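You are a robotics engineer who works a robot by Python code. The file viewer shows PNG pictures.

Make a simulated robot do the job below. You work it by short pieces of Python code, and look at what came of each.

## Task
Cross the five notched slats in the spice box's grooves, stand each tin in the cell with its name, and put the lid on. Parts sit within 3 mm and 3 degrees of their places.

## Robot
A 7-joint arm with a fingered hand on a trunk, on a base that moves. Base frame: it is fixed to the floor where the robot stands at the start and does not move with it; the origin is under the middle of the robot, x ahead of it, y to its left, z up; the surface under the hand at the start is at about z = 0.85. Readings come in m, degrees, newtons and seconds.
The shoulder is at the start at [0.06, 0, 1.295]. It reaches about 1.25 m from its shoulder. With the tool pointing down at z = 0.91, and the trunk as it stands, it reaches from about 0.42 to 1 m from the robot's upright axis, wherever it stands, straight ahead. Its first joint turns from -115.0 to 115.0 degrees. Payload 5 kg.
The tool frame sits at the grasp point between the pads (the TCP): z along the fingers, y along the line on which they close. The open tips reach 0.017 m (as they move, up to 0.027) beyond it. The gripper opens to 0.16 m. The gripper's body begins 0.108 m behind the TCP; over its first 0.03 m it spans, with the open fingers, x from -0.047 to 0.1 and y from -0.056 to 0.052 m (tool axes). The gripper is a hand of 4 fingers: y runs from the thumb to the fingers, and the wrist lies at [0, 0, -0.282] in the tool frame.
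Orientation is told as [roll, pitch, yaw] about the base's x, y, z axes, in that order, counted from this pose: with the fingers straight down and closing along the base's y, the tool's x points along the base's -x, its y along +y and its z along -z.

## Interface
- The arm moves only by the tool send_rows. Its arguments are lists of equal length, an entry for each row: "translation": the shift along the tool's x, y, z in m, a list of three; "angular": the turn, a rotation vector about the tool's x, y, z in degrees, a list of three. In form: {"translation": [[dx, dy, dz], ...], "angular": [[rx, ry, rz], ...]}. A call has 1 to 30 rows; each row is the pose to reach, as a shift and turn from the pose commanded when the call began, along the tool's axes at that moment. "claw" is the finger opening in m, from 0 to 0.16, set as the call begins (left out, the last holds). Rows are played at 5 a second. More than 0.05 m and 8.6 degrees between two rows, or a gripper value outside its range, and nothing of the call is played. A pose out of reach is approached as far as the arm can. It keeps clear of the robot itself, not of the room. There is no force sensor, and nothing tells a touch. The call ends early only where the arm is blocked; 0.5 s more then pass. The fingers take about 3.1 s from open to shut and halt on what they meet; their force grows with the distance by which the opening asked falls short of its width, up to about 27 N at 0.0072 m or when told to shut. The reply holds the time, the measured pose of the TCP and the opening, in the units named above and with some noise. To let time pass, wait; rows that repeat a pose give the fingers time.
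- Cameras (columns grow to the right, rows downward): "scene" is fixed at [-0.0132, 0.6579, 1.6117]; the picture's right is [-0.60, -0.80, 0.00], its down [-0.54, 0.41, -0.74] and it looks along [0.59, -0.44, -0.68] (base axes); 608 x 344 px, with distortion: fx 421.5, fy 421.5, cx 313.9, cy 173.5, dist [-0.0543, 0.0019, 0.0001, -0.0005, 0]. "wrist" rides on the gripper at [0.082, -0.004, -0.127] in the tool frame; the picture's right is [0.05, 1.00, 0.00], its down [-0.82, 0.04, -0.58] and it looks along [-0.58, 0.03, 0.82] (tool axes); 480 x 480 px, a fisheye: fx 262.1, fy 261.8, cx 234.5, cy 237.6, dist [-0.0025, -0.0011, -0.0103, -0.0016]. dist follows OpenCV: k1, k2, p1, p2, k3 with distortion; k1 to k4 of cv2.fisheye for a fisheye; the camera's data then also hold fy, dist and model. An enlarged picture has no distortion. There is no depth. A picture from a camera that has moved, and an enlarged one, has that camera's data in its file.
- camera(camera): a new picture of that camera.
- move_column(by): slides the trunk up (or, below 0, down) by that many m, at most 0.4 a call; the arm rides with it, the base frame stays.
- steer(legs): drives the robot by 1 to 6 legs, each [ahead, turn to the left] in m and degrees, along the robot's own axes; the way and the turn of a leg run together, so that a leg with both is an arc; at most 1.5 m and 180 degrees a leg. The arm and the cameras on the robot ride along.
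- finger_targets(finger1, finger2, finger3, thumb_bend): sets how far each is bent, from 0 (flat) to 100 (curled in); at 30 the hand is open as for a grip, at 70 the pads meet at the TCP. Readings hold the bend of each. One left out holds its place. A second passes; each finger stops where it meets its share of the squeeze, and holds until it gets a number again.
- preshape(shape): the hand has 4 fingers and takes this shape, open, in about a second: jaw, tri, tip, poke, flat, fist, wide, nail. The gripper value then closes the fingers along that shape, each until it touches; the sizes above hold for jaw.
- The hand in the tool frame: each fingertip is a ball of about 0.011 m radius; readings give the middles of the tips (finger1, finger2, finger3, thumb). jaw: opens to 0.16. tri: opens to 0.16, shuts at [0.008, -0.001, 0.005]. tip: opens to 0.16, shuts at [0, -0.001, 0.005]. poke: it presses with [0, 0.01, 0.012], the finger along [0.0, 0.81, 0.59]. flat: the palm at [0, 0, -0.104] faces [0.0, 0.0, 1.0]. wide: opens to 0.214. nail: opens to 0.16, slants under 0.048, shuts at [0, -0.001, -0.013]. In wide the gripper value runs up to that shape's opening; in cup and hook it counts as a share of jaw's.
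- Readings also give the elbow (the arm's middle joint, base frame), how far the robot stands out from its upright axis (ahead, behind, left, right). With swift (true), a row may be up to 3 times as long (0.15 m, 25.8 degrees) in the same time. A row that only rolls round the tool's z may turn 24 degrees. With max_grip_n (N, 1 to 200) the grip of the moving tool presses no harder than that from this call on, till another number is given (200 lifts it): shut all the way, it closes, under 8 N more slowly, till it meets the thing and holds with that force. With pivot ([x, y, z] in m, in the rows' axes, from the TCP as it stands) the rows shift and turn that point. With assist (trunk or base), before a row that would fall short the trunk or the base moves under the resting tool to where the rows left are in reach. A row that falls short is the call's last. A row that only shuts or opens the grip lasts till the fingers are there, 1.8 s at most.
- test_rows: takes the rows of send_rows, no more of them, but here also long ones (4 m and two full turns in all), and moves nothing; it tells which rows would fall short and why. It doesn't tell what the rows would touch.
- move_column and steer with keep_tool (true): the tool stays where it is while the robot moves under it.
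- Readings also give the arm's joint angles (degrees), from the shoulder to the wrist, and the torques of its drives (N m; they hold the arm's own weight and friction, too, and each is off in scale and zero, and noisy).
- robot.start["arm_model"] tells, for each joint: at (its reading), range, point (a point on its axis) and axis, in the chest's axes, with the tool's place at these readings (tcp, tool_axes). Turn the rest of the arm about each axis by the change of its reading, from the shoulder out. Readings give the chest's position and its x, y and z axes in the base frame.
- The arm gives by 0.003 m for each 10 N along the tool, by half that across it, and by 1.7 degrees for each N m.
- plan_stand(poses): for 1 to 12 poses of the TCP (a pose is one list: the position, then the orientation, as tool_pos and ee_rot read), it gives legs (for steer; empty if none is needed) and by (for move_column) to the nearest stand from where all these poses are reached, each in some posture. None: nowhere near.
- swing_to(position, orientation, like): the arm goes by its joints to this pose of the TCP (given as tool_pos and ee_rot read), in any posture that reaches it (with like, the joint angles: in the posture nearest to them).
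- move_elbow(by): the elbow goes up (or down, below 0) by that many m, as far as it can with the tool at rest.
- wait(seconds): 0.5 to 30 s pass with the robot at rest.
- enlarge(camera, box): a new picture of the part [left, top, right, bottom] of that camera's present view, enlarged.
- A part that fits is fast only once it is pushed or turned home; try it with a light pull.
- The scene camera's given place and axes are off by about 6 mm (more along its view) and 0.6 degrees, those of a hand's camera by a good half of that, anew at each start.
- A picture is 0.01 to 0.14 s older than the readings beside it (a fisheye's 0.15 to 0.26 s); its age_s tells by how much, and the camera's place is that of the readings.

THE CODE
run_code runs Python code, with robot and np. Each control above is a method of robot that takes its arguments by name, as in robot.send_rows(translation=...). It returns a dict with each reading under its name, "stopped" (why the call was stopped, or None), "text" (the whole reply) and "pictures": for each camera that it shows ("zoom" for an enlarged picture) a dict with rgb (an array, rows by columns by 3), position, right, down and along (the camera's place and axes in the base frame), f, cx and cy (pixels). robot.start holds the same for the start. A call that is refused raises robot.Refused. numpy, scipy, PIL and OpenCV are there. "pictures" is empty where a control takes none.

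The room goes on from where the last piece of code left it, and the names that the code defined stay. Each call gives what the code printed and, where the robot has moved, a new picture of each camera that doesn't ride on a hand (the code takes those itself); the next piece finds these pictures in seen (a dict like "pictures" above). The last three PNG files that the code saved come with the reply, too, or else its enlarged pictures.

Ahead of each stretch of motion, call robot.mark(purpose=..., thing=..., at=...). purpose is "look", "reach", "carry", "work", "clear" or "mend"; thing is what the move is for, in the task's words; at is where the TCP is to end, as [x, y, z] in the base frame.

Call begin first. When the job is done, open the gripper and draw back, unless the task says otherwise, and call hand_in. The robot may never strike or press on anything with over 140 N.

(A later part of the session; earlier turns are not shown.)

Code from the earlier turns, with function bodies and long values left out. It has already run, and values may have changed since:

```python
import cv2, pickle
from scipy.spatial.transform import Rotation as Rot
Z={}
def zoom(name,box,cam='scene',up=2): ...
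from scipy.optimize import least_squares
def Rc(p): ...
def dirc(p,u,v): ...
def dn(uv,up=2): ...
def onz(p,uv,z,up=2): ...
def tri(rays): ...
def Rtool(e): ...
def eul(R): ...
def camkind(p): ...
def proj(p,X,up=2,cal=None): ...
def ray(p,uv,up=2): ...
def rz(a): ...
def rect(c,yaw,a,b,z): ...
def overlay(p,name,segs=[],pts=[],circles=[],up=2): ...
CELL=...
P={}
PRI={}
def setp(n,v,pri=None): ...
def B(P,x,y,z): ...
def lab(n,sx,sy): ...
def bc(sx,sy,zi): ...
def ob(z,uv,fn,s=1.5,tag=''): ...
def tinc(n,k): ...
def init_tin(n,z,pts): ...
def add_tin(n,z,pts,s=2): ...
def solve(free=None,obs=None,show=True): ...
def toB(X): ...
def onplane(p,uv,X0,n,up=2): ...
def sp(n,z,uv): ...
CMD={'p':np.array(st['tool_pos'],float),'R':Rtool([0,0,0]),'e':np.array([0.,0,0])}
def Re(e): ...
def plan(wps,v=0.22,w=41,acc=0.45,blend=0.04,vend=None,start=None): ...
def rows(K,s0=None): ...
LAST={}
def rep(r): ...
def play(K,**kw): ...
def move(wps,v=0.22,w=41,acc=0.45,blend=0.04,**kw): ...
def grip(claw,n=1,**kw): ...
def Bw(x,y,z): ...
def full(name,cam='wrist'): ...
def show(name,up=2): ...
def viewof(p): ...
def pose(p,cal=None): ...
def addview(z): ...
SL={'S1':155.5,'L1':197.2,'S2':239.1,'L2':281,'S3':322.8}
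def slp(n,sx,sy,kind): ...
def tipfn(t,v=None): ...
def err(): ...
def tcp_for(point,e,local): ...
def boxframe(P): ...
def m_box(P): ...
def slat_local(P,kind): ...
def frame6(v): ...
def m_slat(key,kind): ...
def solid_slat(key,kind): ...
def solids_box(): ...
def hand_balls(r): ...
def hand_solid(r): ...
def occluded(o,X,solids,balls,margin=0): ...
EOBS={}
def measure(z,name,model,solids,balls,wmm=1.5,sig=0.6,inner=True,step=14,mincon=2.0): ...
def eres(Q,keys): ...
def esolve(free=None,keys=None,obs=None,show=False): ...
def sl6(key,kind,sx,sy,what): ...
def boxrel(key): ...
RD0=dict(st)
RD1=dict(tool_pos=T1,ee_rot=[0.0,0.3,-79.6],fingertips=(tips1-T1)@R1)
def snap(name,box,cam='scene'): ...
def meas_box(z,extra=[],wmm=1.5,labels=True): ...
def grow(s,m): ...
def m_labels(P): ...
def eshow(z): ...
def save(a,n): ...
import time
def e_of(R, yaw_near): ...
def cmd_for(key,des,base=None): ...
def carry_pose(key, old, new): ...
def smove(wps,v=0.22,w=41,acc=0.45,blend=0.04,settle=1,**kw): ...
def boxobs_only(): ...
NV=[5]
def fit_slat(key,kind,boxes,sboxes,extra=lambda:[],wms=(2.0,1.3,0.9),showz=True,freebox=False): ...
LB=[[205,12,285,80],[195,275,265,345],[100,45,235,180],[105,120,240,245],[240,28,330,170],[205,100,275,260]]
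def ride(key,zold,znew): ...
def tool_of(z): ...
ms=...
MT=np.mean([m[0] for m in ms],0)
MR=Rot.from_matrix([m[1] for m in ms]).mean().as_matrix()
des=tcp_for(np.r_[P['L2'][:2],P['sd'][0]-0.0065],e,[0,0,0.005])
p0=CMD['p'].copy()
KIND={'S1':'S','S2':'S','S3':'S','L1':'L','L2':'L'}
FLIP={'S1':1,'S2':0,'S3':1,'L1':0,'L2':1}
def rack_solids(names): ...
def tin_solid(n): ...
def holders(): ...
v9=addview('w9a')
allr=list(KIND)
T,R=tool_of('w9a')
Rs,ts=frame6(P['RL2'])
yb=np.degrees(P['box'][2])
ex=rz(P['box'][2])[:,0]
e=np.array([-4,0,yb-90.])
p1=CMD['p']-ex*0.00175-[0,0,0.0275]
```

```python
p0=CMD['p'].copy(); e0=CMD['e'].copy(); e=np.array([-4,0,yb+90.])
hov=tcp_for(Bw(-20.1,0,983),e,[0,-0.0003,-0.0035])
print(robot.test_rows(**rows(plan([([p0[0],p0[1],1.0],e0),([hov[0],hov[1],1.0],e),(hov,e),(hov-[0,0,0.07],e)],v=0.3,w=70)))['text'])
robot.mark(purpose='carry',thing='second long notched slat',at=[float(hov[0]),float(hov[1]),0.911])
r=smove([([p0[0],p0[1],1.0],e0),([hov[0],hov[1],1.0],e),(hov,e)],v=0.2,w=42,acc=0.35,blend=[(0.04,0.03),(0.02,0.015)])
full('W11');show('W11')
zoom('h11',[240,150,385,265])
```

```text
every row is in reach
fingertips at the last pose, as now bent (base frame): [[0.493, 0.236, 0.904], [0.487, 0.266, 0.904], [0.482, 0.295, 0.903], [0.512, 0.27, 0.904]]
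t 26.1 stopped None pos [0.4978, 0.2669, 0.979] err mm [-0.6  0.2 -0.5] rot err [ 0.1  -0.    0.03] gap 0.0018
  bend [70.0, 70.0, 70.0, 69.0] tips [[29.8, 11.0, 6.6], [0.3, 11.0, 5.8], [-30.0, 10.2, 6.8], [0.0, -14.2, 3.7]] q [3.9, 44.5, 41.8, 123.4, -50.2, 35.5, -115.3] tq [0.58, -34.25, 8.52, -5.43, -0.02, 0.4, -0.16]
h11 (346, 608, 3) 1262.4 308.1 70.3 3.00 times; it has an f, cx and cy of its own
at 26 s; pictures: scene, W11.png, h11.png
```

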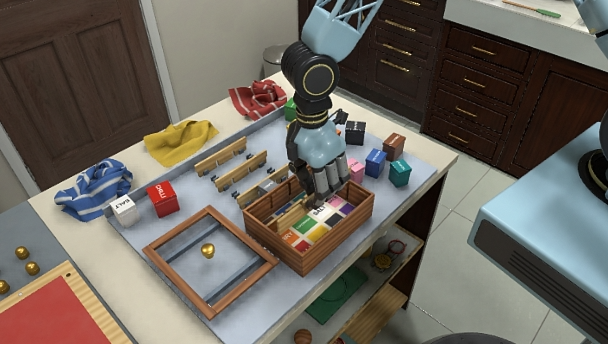

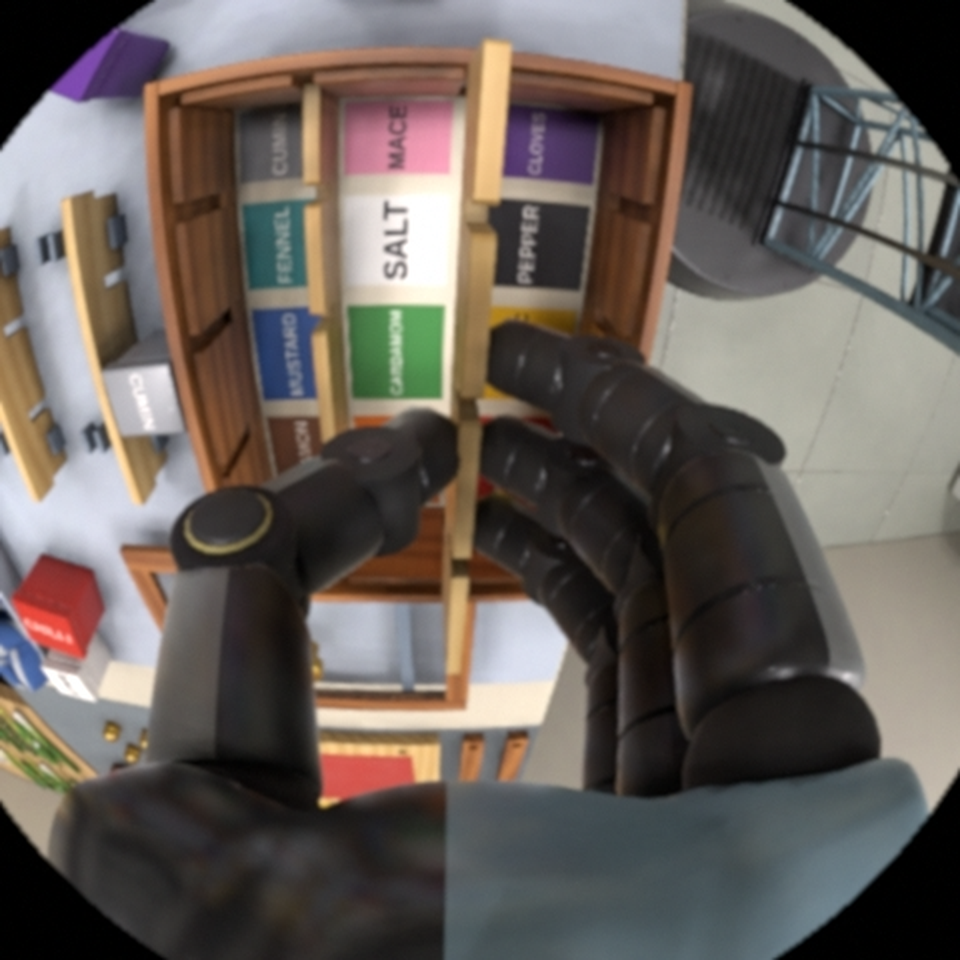

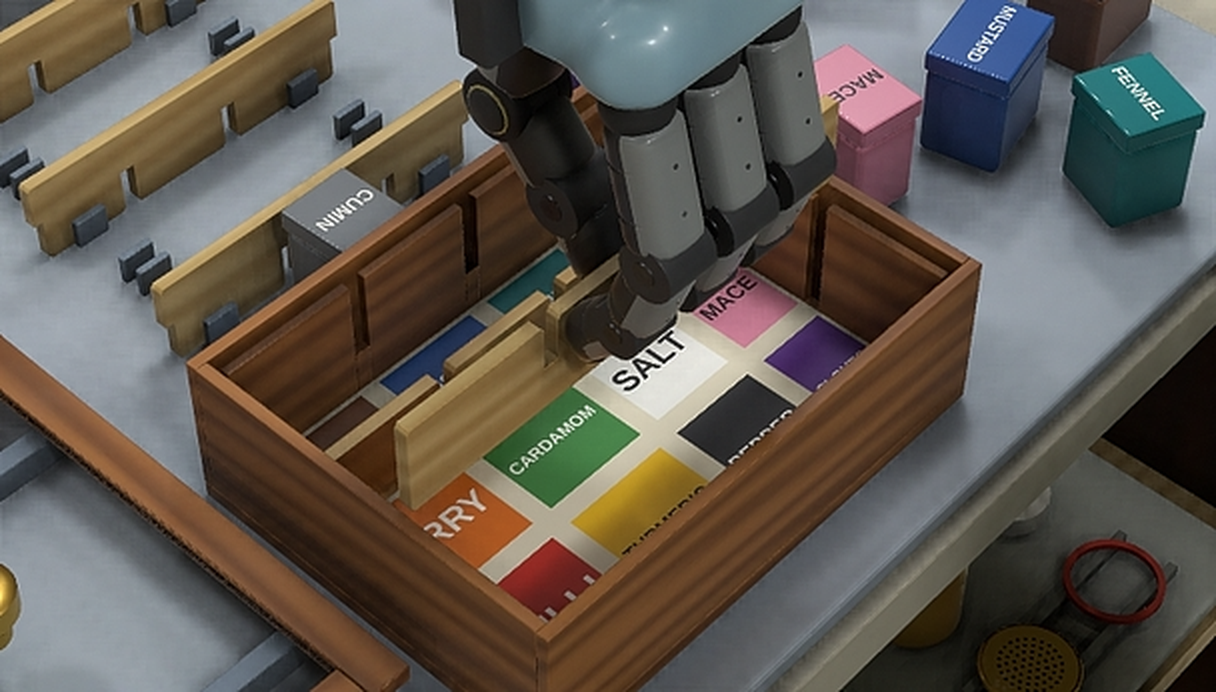

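```python
PLACED={}
P['PL1']=np.r_[Bw(36,0,912.7),0,0,P['box'][2]];PLACED['PL1']='L'
def placed_solids(): return [grow(solid_slat(k,v),0.001) for k,v in PLACED.items()]+[s for s in TINSOL]
TINSOL=[]
def to6(R,t,yawnear):
    y=np.arctan2(R[1,0],R[0,0]);y+=2*np.pi*np.round((yawnear-y)/2/np.pi)
    return np.r_[t,least_squares(lambda a:Rot.from_matrix(frame6(np.r_[t,a])[0].T@R).as_rotvec(),[0,0,y]).x]
def inhand(key,z):
    T,R=tool_of(z);Rs,ts=frame6(P[key]);return R.T@Rs,(ts-T)@R
def take(boxes,sboxes):
    NV[0]+=1;n=NV[0]+10;ws=[];hs=[]
    for i,b in enumerate(boxes): ws.append('w%d_%d'%(n,i));snap(ws[-1],b,'wrist')
    for i,b in enumerate(sboxes): hs.append('h%d_%d'%(n,i));snap(hs[-1],b)
    v=addview(ws[0]);PRI[v]=(np.zeros(6),np.array([.0008]*3+[.0015]*3));CMDS[v]=(ws[0],CMD['p'].copy(),CMD['R'].copy())
    return ws,hs,v
CMDS={}
def fit_slat(key,kind,ih,boxes,sboxes,wms=(2.0,1.3,0.9),showz=True,refit=True,pre=None):
    ws,hs,v=pre or take(boxes,sboxes)
    def put():
        T,R=tool_of(ws[0]);P[key]=to6(R@ih[0],T+R@ih[1],0)
    for wm in (2.5,1.5,1.0):
        put()
        for z in ws+hs: meas_box(z,[grow(solid_slat(key,kind),0.003)]+placed_solids(),wm)
        esolve([v],[k for k in EOBS if k[0] in ws and k[1]!=key],[])
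    put();ms=m_slat(key,kind)
    for it,wm in enumerate(wms if refit else wms[-1:]):
        for z in ws+hs:
            measure(z,key,ms,[solid_slat(key,kind)]+solids_box()+placed_solids(),hand_balls(LAST),wm,inner=False)
        if refit: esolve([key],[k for k in EOBS if k[0] in ws+hs and k[1]==key],[])
    T,R=tool_of(ws[0]);print('view',P[v]*1000,'tool-cmd',(T-CMD['p'])*1000,Rot.from_matrix(CMD['R'].T@R).as_rotvec(degrees=True))
    for k in EOBS:
        if k[0] in ws+hs and (k[1]==key or k[0] in hs): rr=eres(P,[k])*EOBS[k][3];print(k[0],k[1],len(rr),np.round(np.median(np.abs(rr)),2),end='; ')
    print();print(key,boxrel(key))
    R,t=frame6(P[key]);L=P['sd'][2 if kind=='L' else 3]
    print('bottom ends',toB(np.array([t+R@[0,s*L/2,-P['sh'][0]] for s in(-1,1)])).ravel()*1000)
    ih=inhand(key,ws[0]);print('in hand',ih[1]*1000,'up',ih[0][:,2])
    if showz:
        save(np.hstack([eshow(z) for z in ws[:2]]),'e1')
        if hs: save(np.vstack([eshow(z) for z in hs[:2]]),'e2')
    return ws,hs,v,ih
def ih_guess(lean,top,flip):
    # slat frame in the tool: x along tool y, y along tool x, z up; flip turns it by 180
    R=np.array([[0,1,0],[1,0,0],[0,0,-1.]]).T
    if flip: R=R@rz(np.pi)
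    return Rot.from_rotvec([lean,0,0],degrees=True).as_matrix()@R,np.array(top)/1000
print(inhand('H2','w6_0'),ih_guess(6.2,[0,0.6,-2.8],0))
ws,hs,v,ih=fit_slat('H4','L',ih_guess(4.8,[0.3,-0.2,-3.8],1),LB,[[250,200,322,250],[305,155,380,205]])
```

```text
(array([[-0.0035,  1.    ,  0.001 ],
       [ 0.9941,  0.0034,  0.1087],
       [ 0.1087,  0.0014, -0.9941]]), array([-0.0005,  0.0006, -0.0027])) (array([[ 0.    ,  1.    ,  0.    ],
       [ 0.9942,  0.    ,  0.108 ],
       [ 0.108 ,  0.    , -0.9942]]), array([ 0.    ,  0.0006, -0.0028]))
view [ 0.3803  0.2397  3.3978  1.9995  1.3253 -1.5541] tool-cmd [0.3675 1.7299 2.8549] [ 0.0514 -0.2738  0.1431]
h18_0 lab 87 0.17; h18_0 box 113 0.25; h18_1 lab 5 0.07; h18_1 box 57 0.26; w18_0 H4 44 0.26; w18_1 H4 62 0.19; w18_2 H4 22 0.17; w18_3 H4 23 0.06; w18_4 H4 47 0.15; w18_5 H4 33 0.1; h18_0 H4 23 0.26; h18_1 H4 3 0.15; 
H4 (array([-19.4538,   1.0452, 985.2362]), array([-0.8228, -0.9403, -0.5007]))
bottom ends [ -19.7692 -112.3318  944.8947  -17.7716  113.2048  941.6557]
in hand [ 0.5773 -0.3244 -2.8837] up [-0.019   0.0851 -0.9962]
at 26 s; pictures: e1.png, e2.png
```

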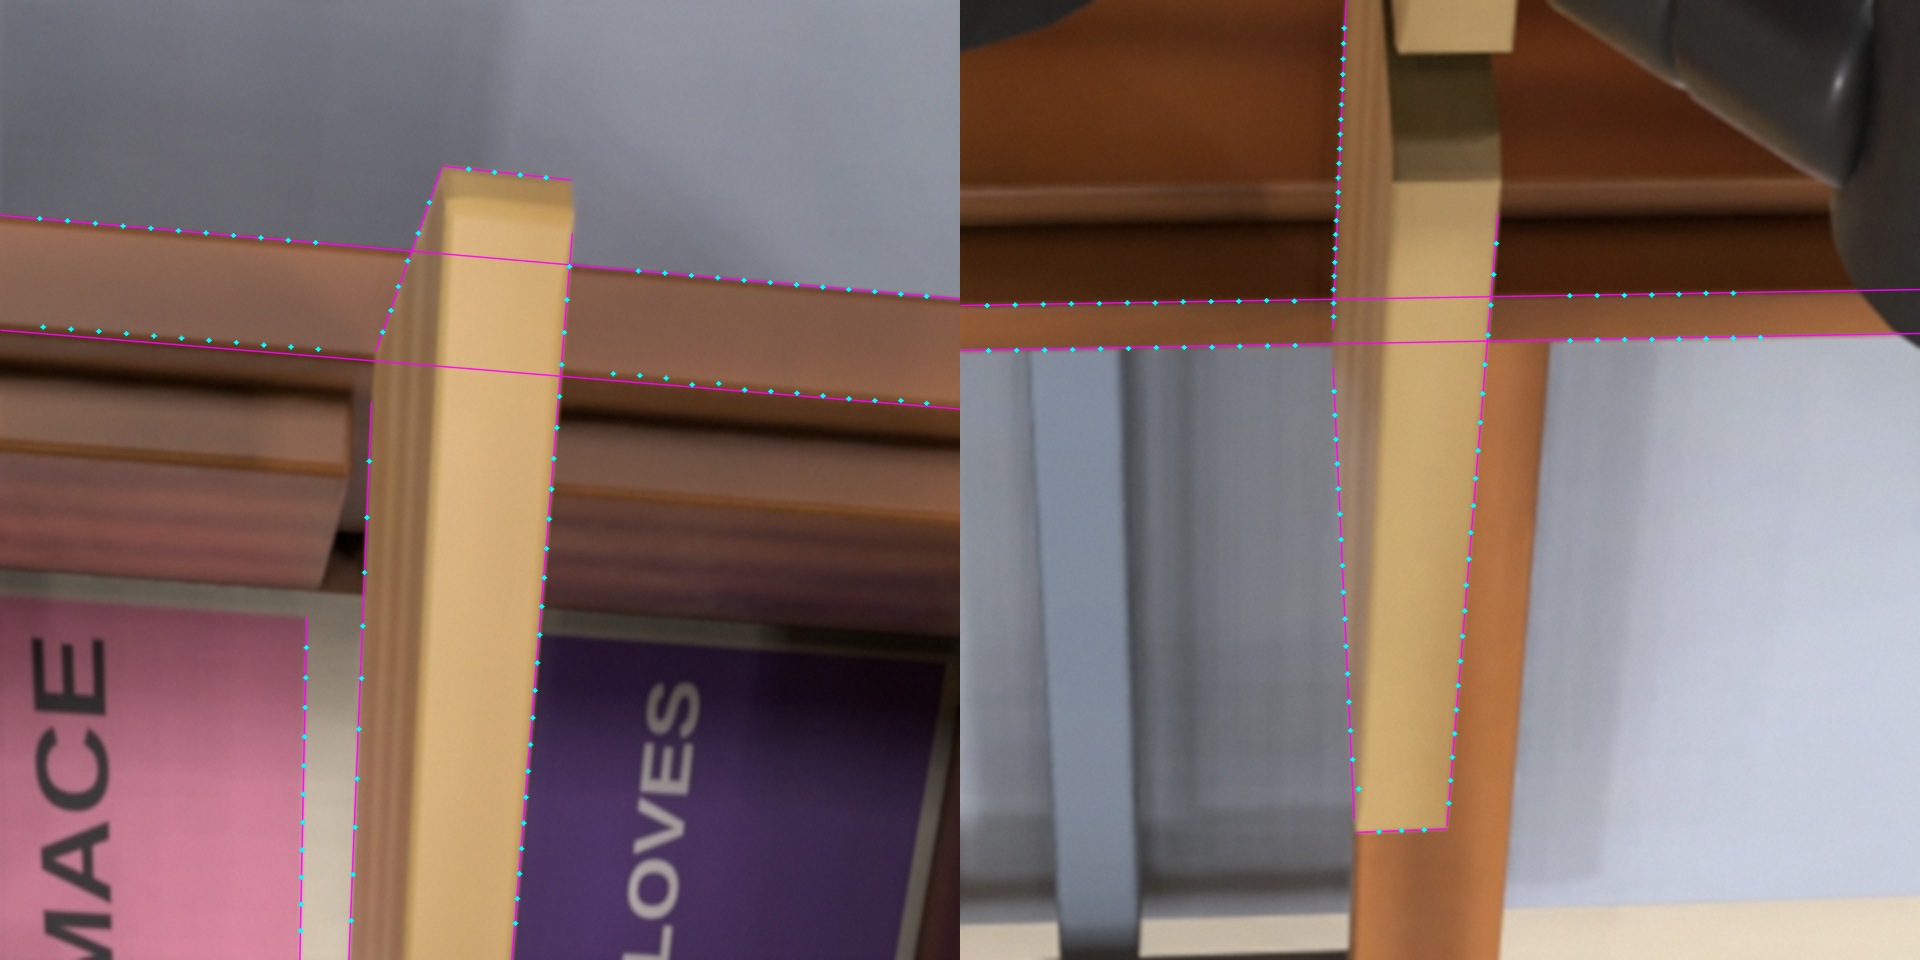

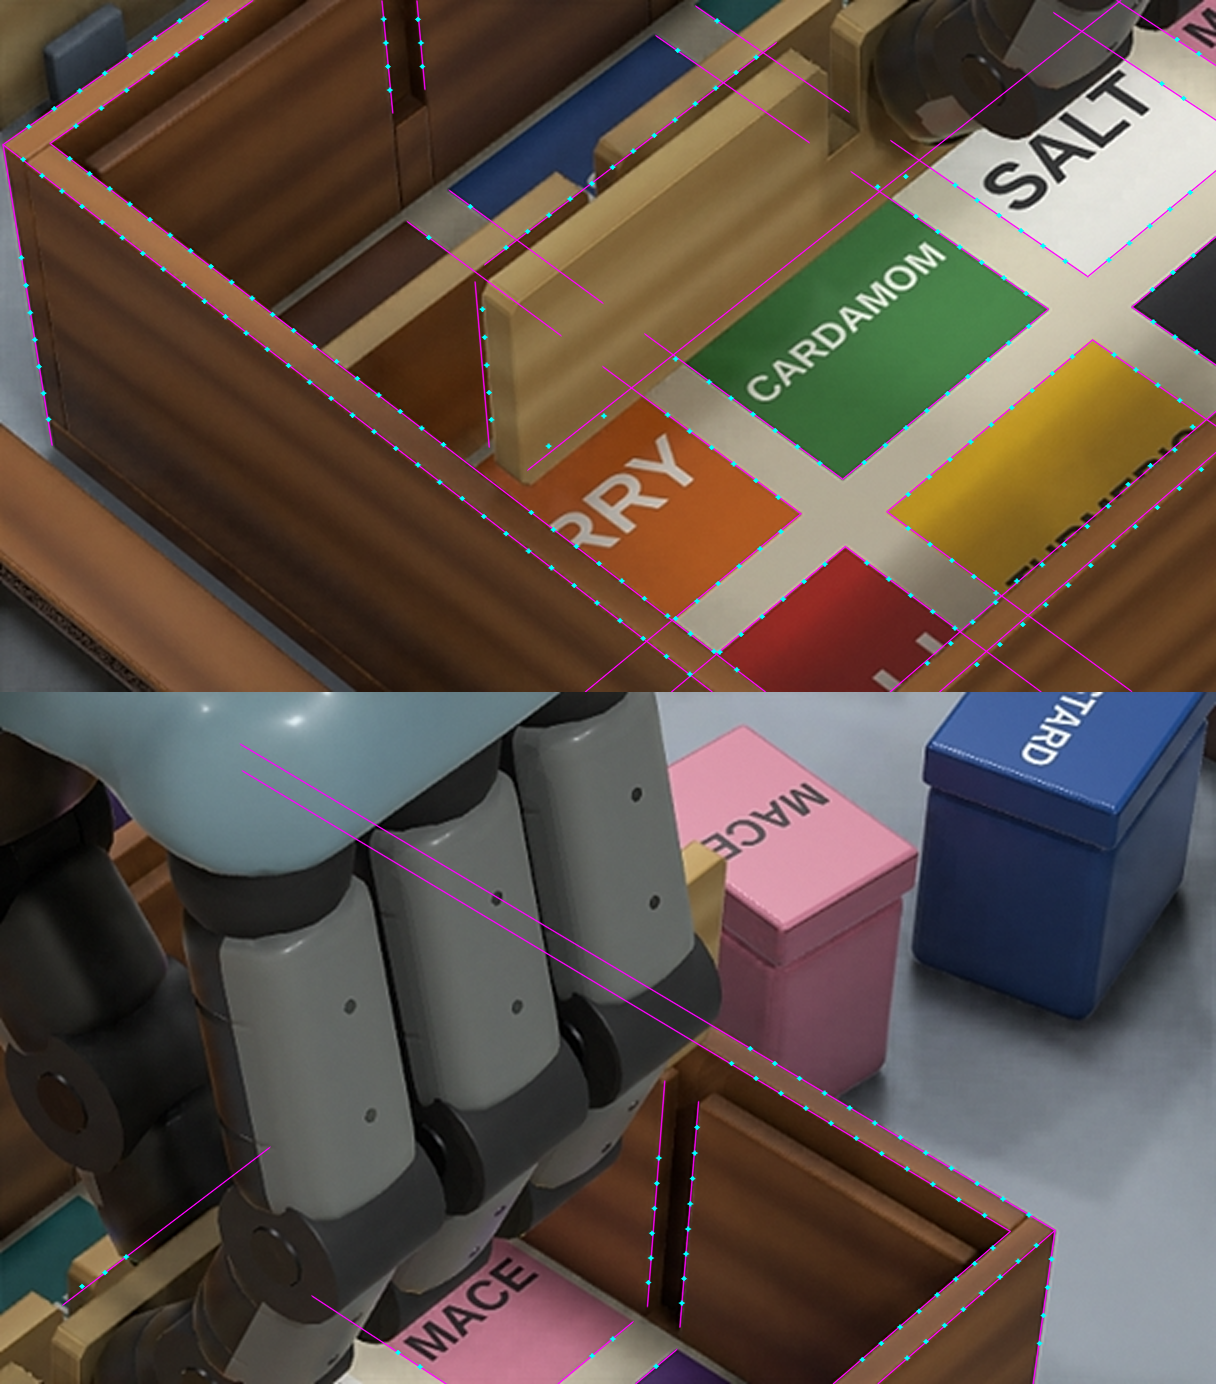

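```python
for k in [k for k in EOBS if k[0] in ws+hs]: EOBS.pop(k)
r=robot.wait(seconds=0.5);rep(r)
ws,hs,v,ih=fit_slat('H4','L',ih,LB,[[250,200,322,250],[305,155,380,205]])
```

```text
t 26.6 stopped None pos [0.4979, 0.2674, 0.9788] err mm [-0.5  0.7 -0.7] rot err [ 0.1  -0.02  0.23] gap 0.0018
  bend [70.0, 70.0, 70.0, 69.0] tips [[29.8, 11.0, 6.6], [0.3, 11.0, 5.8], [-30.0, 10.2, 6.8], [0.0, -14.2, 3.7]] q [3.9, 44.5, 41.8, 123.4, -50.2, 35.5, -115.2] tq [0.54, -33.1, 9.58, -6.12, -0.08, 0.57, -0.1]
view [ 0.3087 -0.0975  0.23    2.2159  1.5665  0.2876] tool-cmd [ 0.1775  1.8798 -0.4177] [ 0.0741 -0.2705  0.0975]
h19_0 lab 87 0.18; h19_0 box 113 0.26; h19_1 lab 5 0.07; h19_1 box 58 0.26; w19_0 H4 44 0.25; w19_1 H4 62 0.24; w19_2 H4 22 0.21; w19_3 H4 22 0.12; w19_4 H4 46 0.18; w19_5 H4 30 0.14; h19_0 H4 35 0.67; h19_1 H4 3 1.35; 
H4 (array([-19.6541,   1.1564, 981.7342]), array([-0.7433, -1.0169, -0.462 ]))
bottom ends [ -19.836  -112.1651  941.2365  -17.9914  113.377   938.3103]
in hand [ 0.6489 -0.3011 -2.6523] up [-0.0177  0.0861 -0.9961]
at 27 s; pictures: scene, e1.png, e2.png
```

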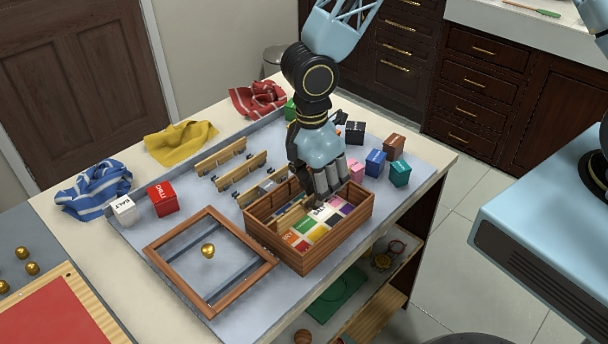

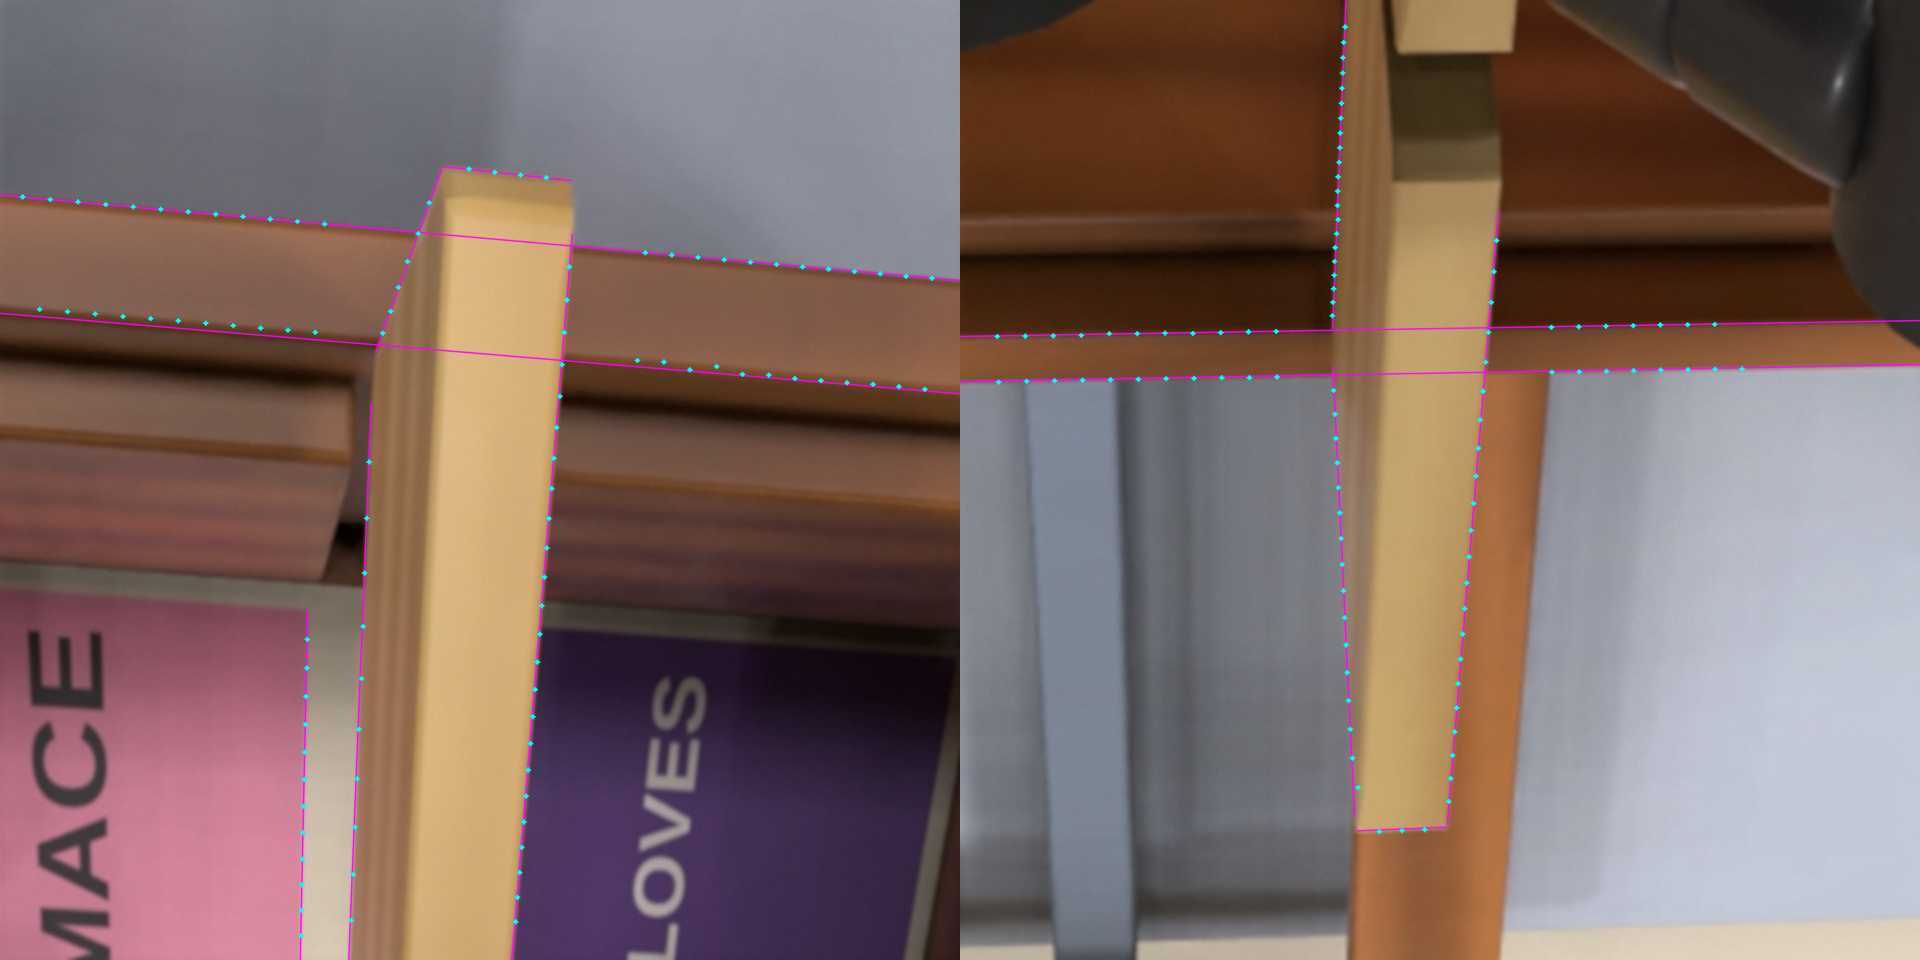

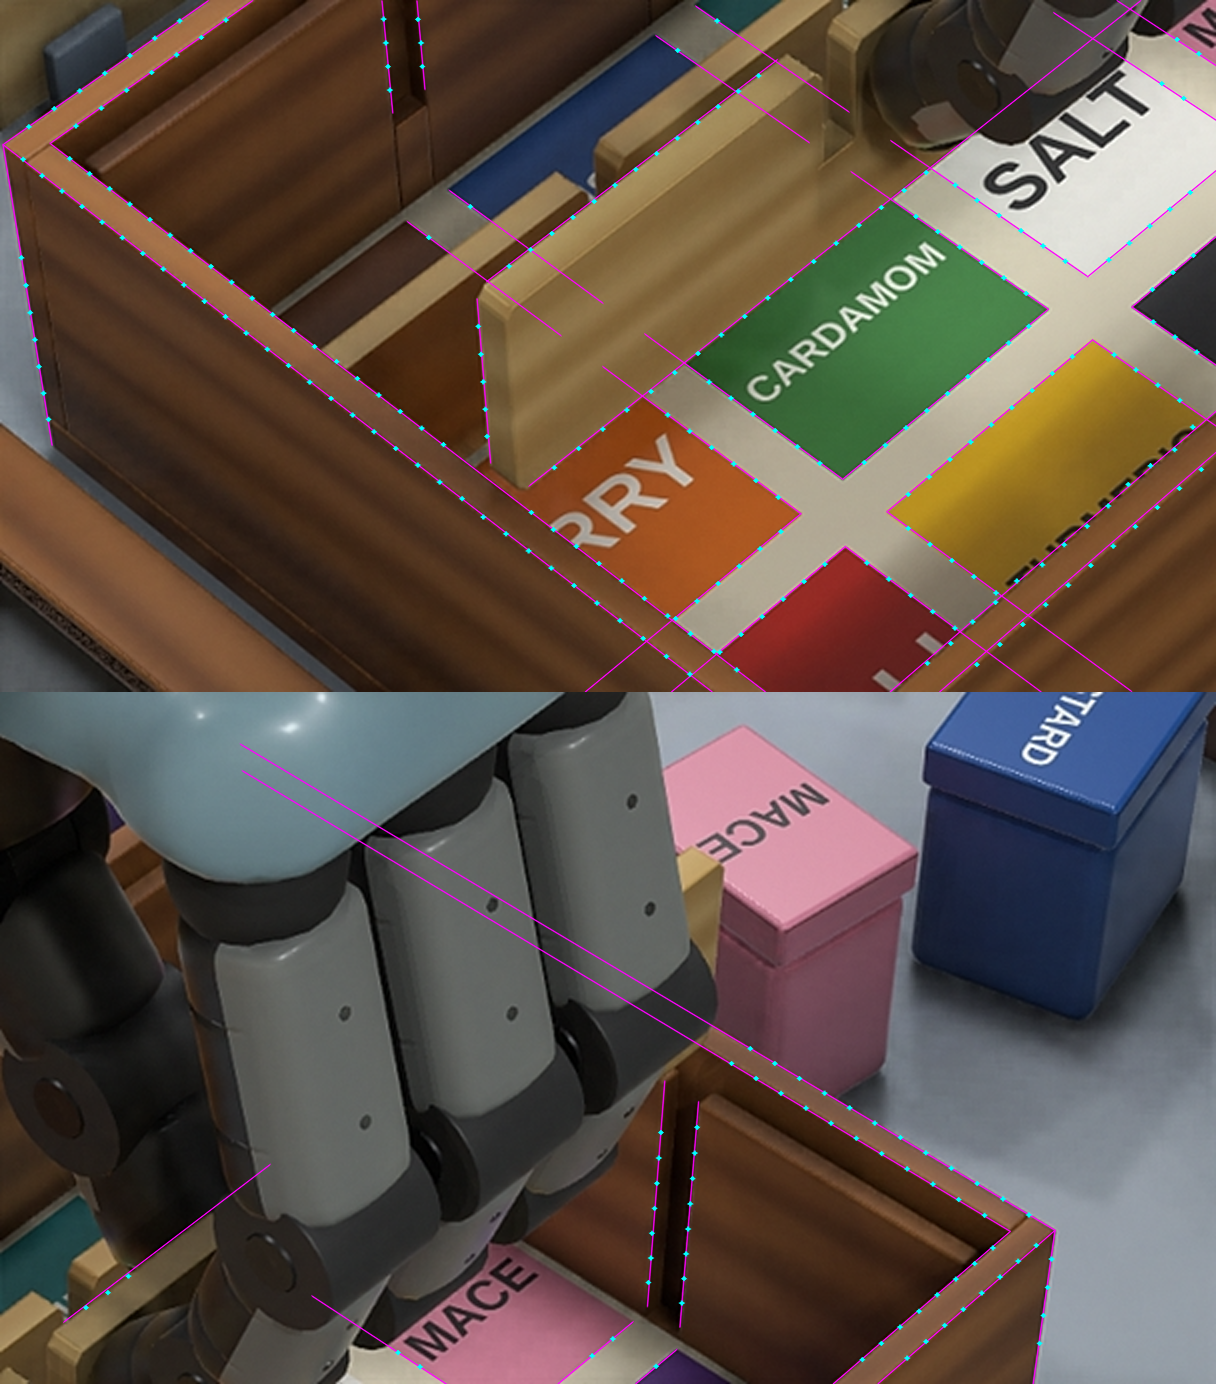

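```python
t0=time.time()
for z in ['w1c','w6_0','w7_0','w9a']: PRI[Z[z]['_v']]=(np.zeros(6),np.array([.001,.001,.002]+[.002]*3))
for z in ['w5a','w19_0','wbox']: PRI[Z[z]['_v']]=(np.zeros(6),np.array([.0003]*3+[.0008]*3))
usedv=sorted({Z[k[0]]['_v'] for k in EOBS if Z[k[0]]['_v']})
free=['scene','wrist','box','boxd','boxi','gx','gy','lx','ly','sd','sh','tinz','H1','H2','H4']+usedv+['R'+n for n in allr]+list(CELL)+list(SL)
esolve(free)
print(time.time()-t0)
for k in ['scene','wrist','box','boxd','boxi','gx','gy','sd','sh','tinz']+usedv: print(k,P[k]*1000)
T,R=tool_of('w19_0');print('tool-cmd',(T-CMD['p'])*1000,Rot.from_matrix(CMD['R'].T@R).as_rotvec(degrees=True))
print(boxrel('H4'),inhand('H4','w19_0'))
```

```text
98.65998148918152
scene [-4.4022 -6.3313  5.2101  6.7142  1.2653 -4.1447]
wrist [ 0.787  -0.432  -2.6366 -0.3871 -5.5341 -3.597 ]
box [518.4423 270.1206 179.4294]
boxd [181.6017 237.6996 936.8899 863.3802 871.1108]
boxi [ 81.1905 109.2567  85.5632 113.6478 929.       7.3994]
gx [-20.1005  36.0604]
gy [-67.9284 -15.9849  43.9719]
sd [904.9339   6.0073 225.498  169.3699   1.5852]
sh [42.0577]
tinz [918.2318]
v0 [-0.1097 -0.6238  0.1822  0.0146  0.4277 -0.7494]
v1 [-0.8585 -0.026   0.4126 -0.5524  1.1963 -0.8642]
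v3 [ 0.4554 -0.1515 -0.7791 -0.1741 -0.2665  0.7392]
v4 [ 1.5842  0.7143 -0.0274 -0.4684  1.7066 -0.3971]
v5 [ 0.4873  0.4866  1.2619  0.5199 -0.1963  1.0758]
v6 [ 0.1557  0.4748  0.3888  1.1772  0.8617 -0.352 ]
v8 [0.0312 0.0328 0.129  0.3963 0.1896 0.084 ]
tool-cmd [ 0.0913  1.7849 -0.7047] [ 0.1334 -0.155   0.1171]
(array([-19.752 ,   1.3749, 982.1132]), array([-0.8825, -1.0769, -0.4529])) (array([[ 0.0047, -0.9998, -0.018 ],
       [-0.9963, -0.0062,  0.0861],
       [-0.0862,  0.0176, -0.9961]]), array([ 0.0005, -0.    , -0.0033]))
at 27 s; pictures: none, as the robot has not moved
```

```python
P['PL1']=np.r_[Bw(36.06,0,913.1),0,0,P['box'][2]]
yb=np.degrees(P['box'][2]);ex=rz(P['box'][2])[:,0];ey=rz(P['box'][2])[:,1]
ih=inhand('H4','w19_0')
p1,e1=cmd_for('H4',np.r_[Bw(-20.1,0,974.2),0,0,P['box'][2]]);print(p1,e1)
r=smove([(p1+[0,0,0.007],e1),(p1,e1)],v=0.025,w=8,blend=0.002,settle=2)
ws,hs,v,ih=fit_slat('H5','L',ih,LB,[[250,200,322,250],[305,155,380,205]],wms=(1.0,0.7))
```

```text
[0.4982 0.2653 0.9716] [ -5.0703  -0.8912 100.7173]
t 27.7 stopped None pos [0.4976, 0.2662, 0.971] err mm [-0.6  0.9 -0.6] rot err [ 0.37 -0.02  0.08] gap 0.0018
  bend [70.0, 70.0, 70.0, 69.0] tips [[29.8, 11.0, 6.6], [0.3, 11.0, 5.8], [-30.0, 10.2, 6.8], [0.0, -14.2, 3.7]] q [4.8, 45.8, 42.0, 123.0, -50.1, 35.3, -116.8] tq [0.27, -33.7, 8.66, -5.62, -0.22, 0.37, 0.13]
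view [ 0.3762 -1.4643 -0.9444 -0.6167  1.0518 -1.5126] tool-cmd [ 0.9892  1.9739 -0.8929] [ 0.2387 -0.1706  0.0213]
h20_0 lab 79 0.18; h20_0 box 113 0.26; h20_1 lab 3 0.1; h20_1 box 55 0.26; w20_0 H5 46 0.36; w20_1 H5 62 0.28; w20_2 H5 22 0.22; w20_3 H5 22 0.14; w20_4 H5 46 0.18; w20_5 H5 30 0.11; h20_0 H5 35 0.14; h20_1 H5 3 0.64; 
H5 (array([-19.2088,  -0.162 , 973.6768]), array([ 0.2325, -0.1554,  0.0715]))
bottom ends [ -18.9536 -112.7392  931.162   -19.2363  112.7568  932.0772]
in hand [ 0.7219  0.0221 -2.982 ] up [-0.0144  0.087  -0.9961]
at 28 s; pictures: scene, e1.png, e2.png
```

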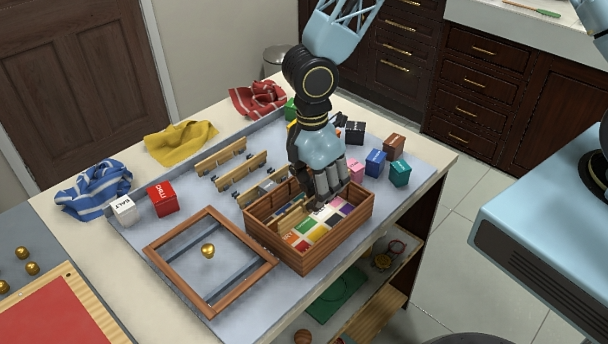

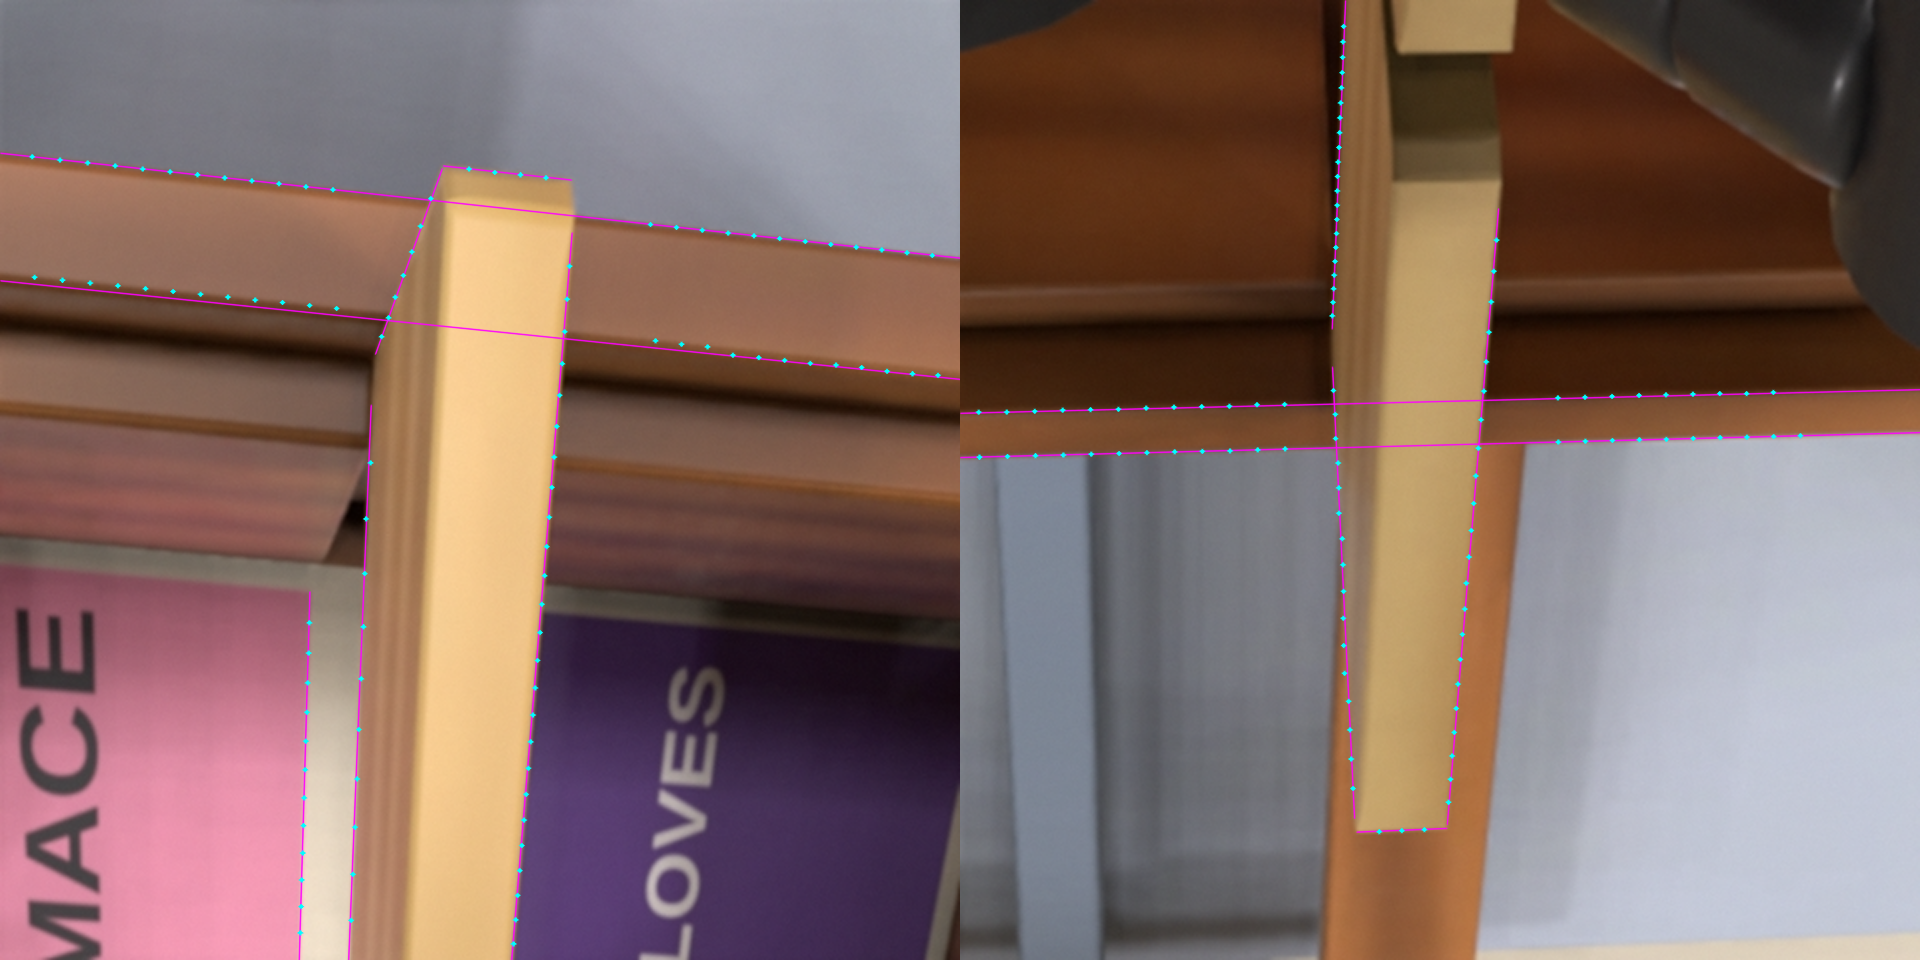

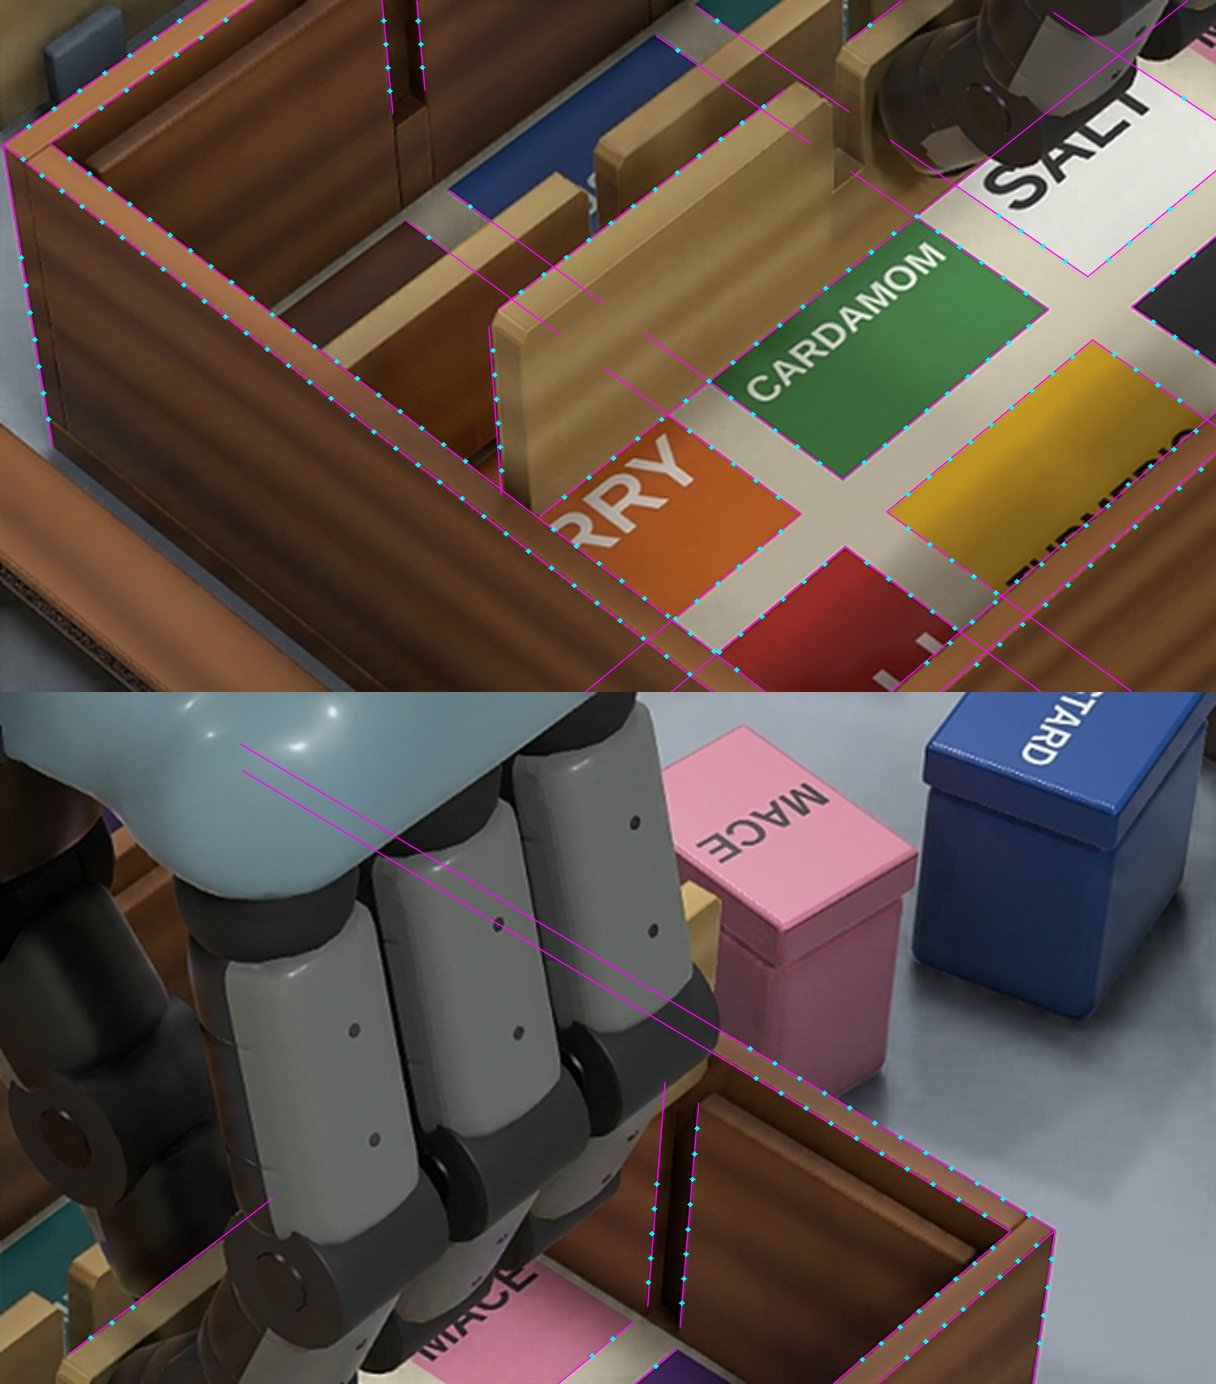

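```python
p1=CMD['p']-ex*0.001;e1=CMD['e'].copy()
K=np.array([np.r_[p1-[0,0,d],e1] for d in [0,0.0005,0.002,0.005,0.009,0.012,0.012,0.012]])
r=play(K)
ws,hs,v,ih2=fit_slat('H6','L',ih,LB,[[250,200,322,250],[305,155,380,205]],wms=(0.8,0.6))
```

```text
t 29.5 stopped None pos [0.4972, 0.2663, 0.9598] err mm [-0.   1.2  0.2] rot err [ 0.17 -0.12  0.07] gap 0.0012
  bend [70.0, 70.0, 70.0, 69.0] tips [[29.8, 11.0, 6.6], [0.3, 11.0, 5.8], [-30.0, 10.2, 6.8], [0.0, -14.2, 3.7]] q [3.8, 46.7, 40.7, 123.0, -51.3, 34.1, -115.8] tq [1.19, -34.59, 9.49, -4.64, -0.16, 0.42, 0.08]
view [ 0.2627 -0.5085  1.0301  0.9146  2.4291 -1.9847] tool-cmd [ 0.6849  2.5872 -0.3069] [ 0.2618 -0.2478  0.0205]
h21_0 lab 70 0.19; h21_0 box 113 0.26; h21_1 lab 3 0.1; h21_1 box 51 0.25; w21_0 H6 44 0.21; w21_1 H6 57 0.23; w21_2 H6 23 0.19; w21_3 H6 22 0.17; w21_4 H6 46 0.14; w21_5 H6 30 0.14; h21_0 H6 35 0.34; h21_1 H6 1 0.16; 
H6 (array([-20.4613,   0.1824, 960.7969]), array([ 0.6557,  0.0187, -0.1671]))
bottom ends [ -20.8026 -112.0774  917.4516  -20.1445  113.4049  920.0322]
in hand [ 1.0599 -0.0373 -1.5232] up [-0.0084  0.0836 -0.9965]
at 30 s; pictures: scene, e1.png, e2.png
```

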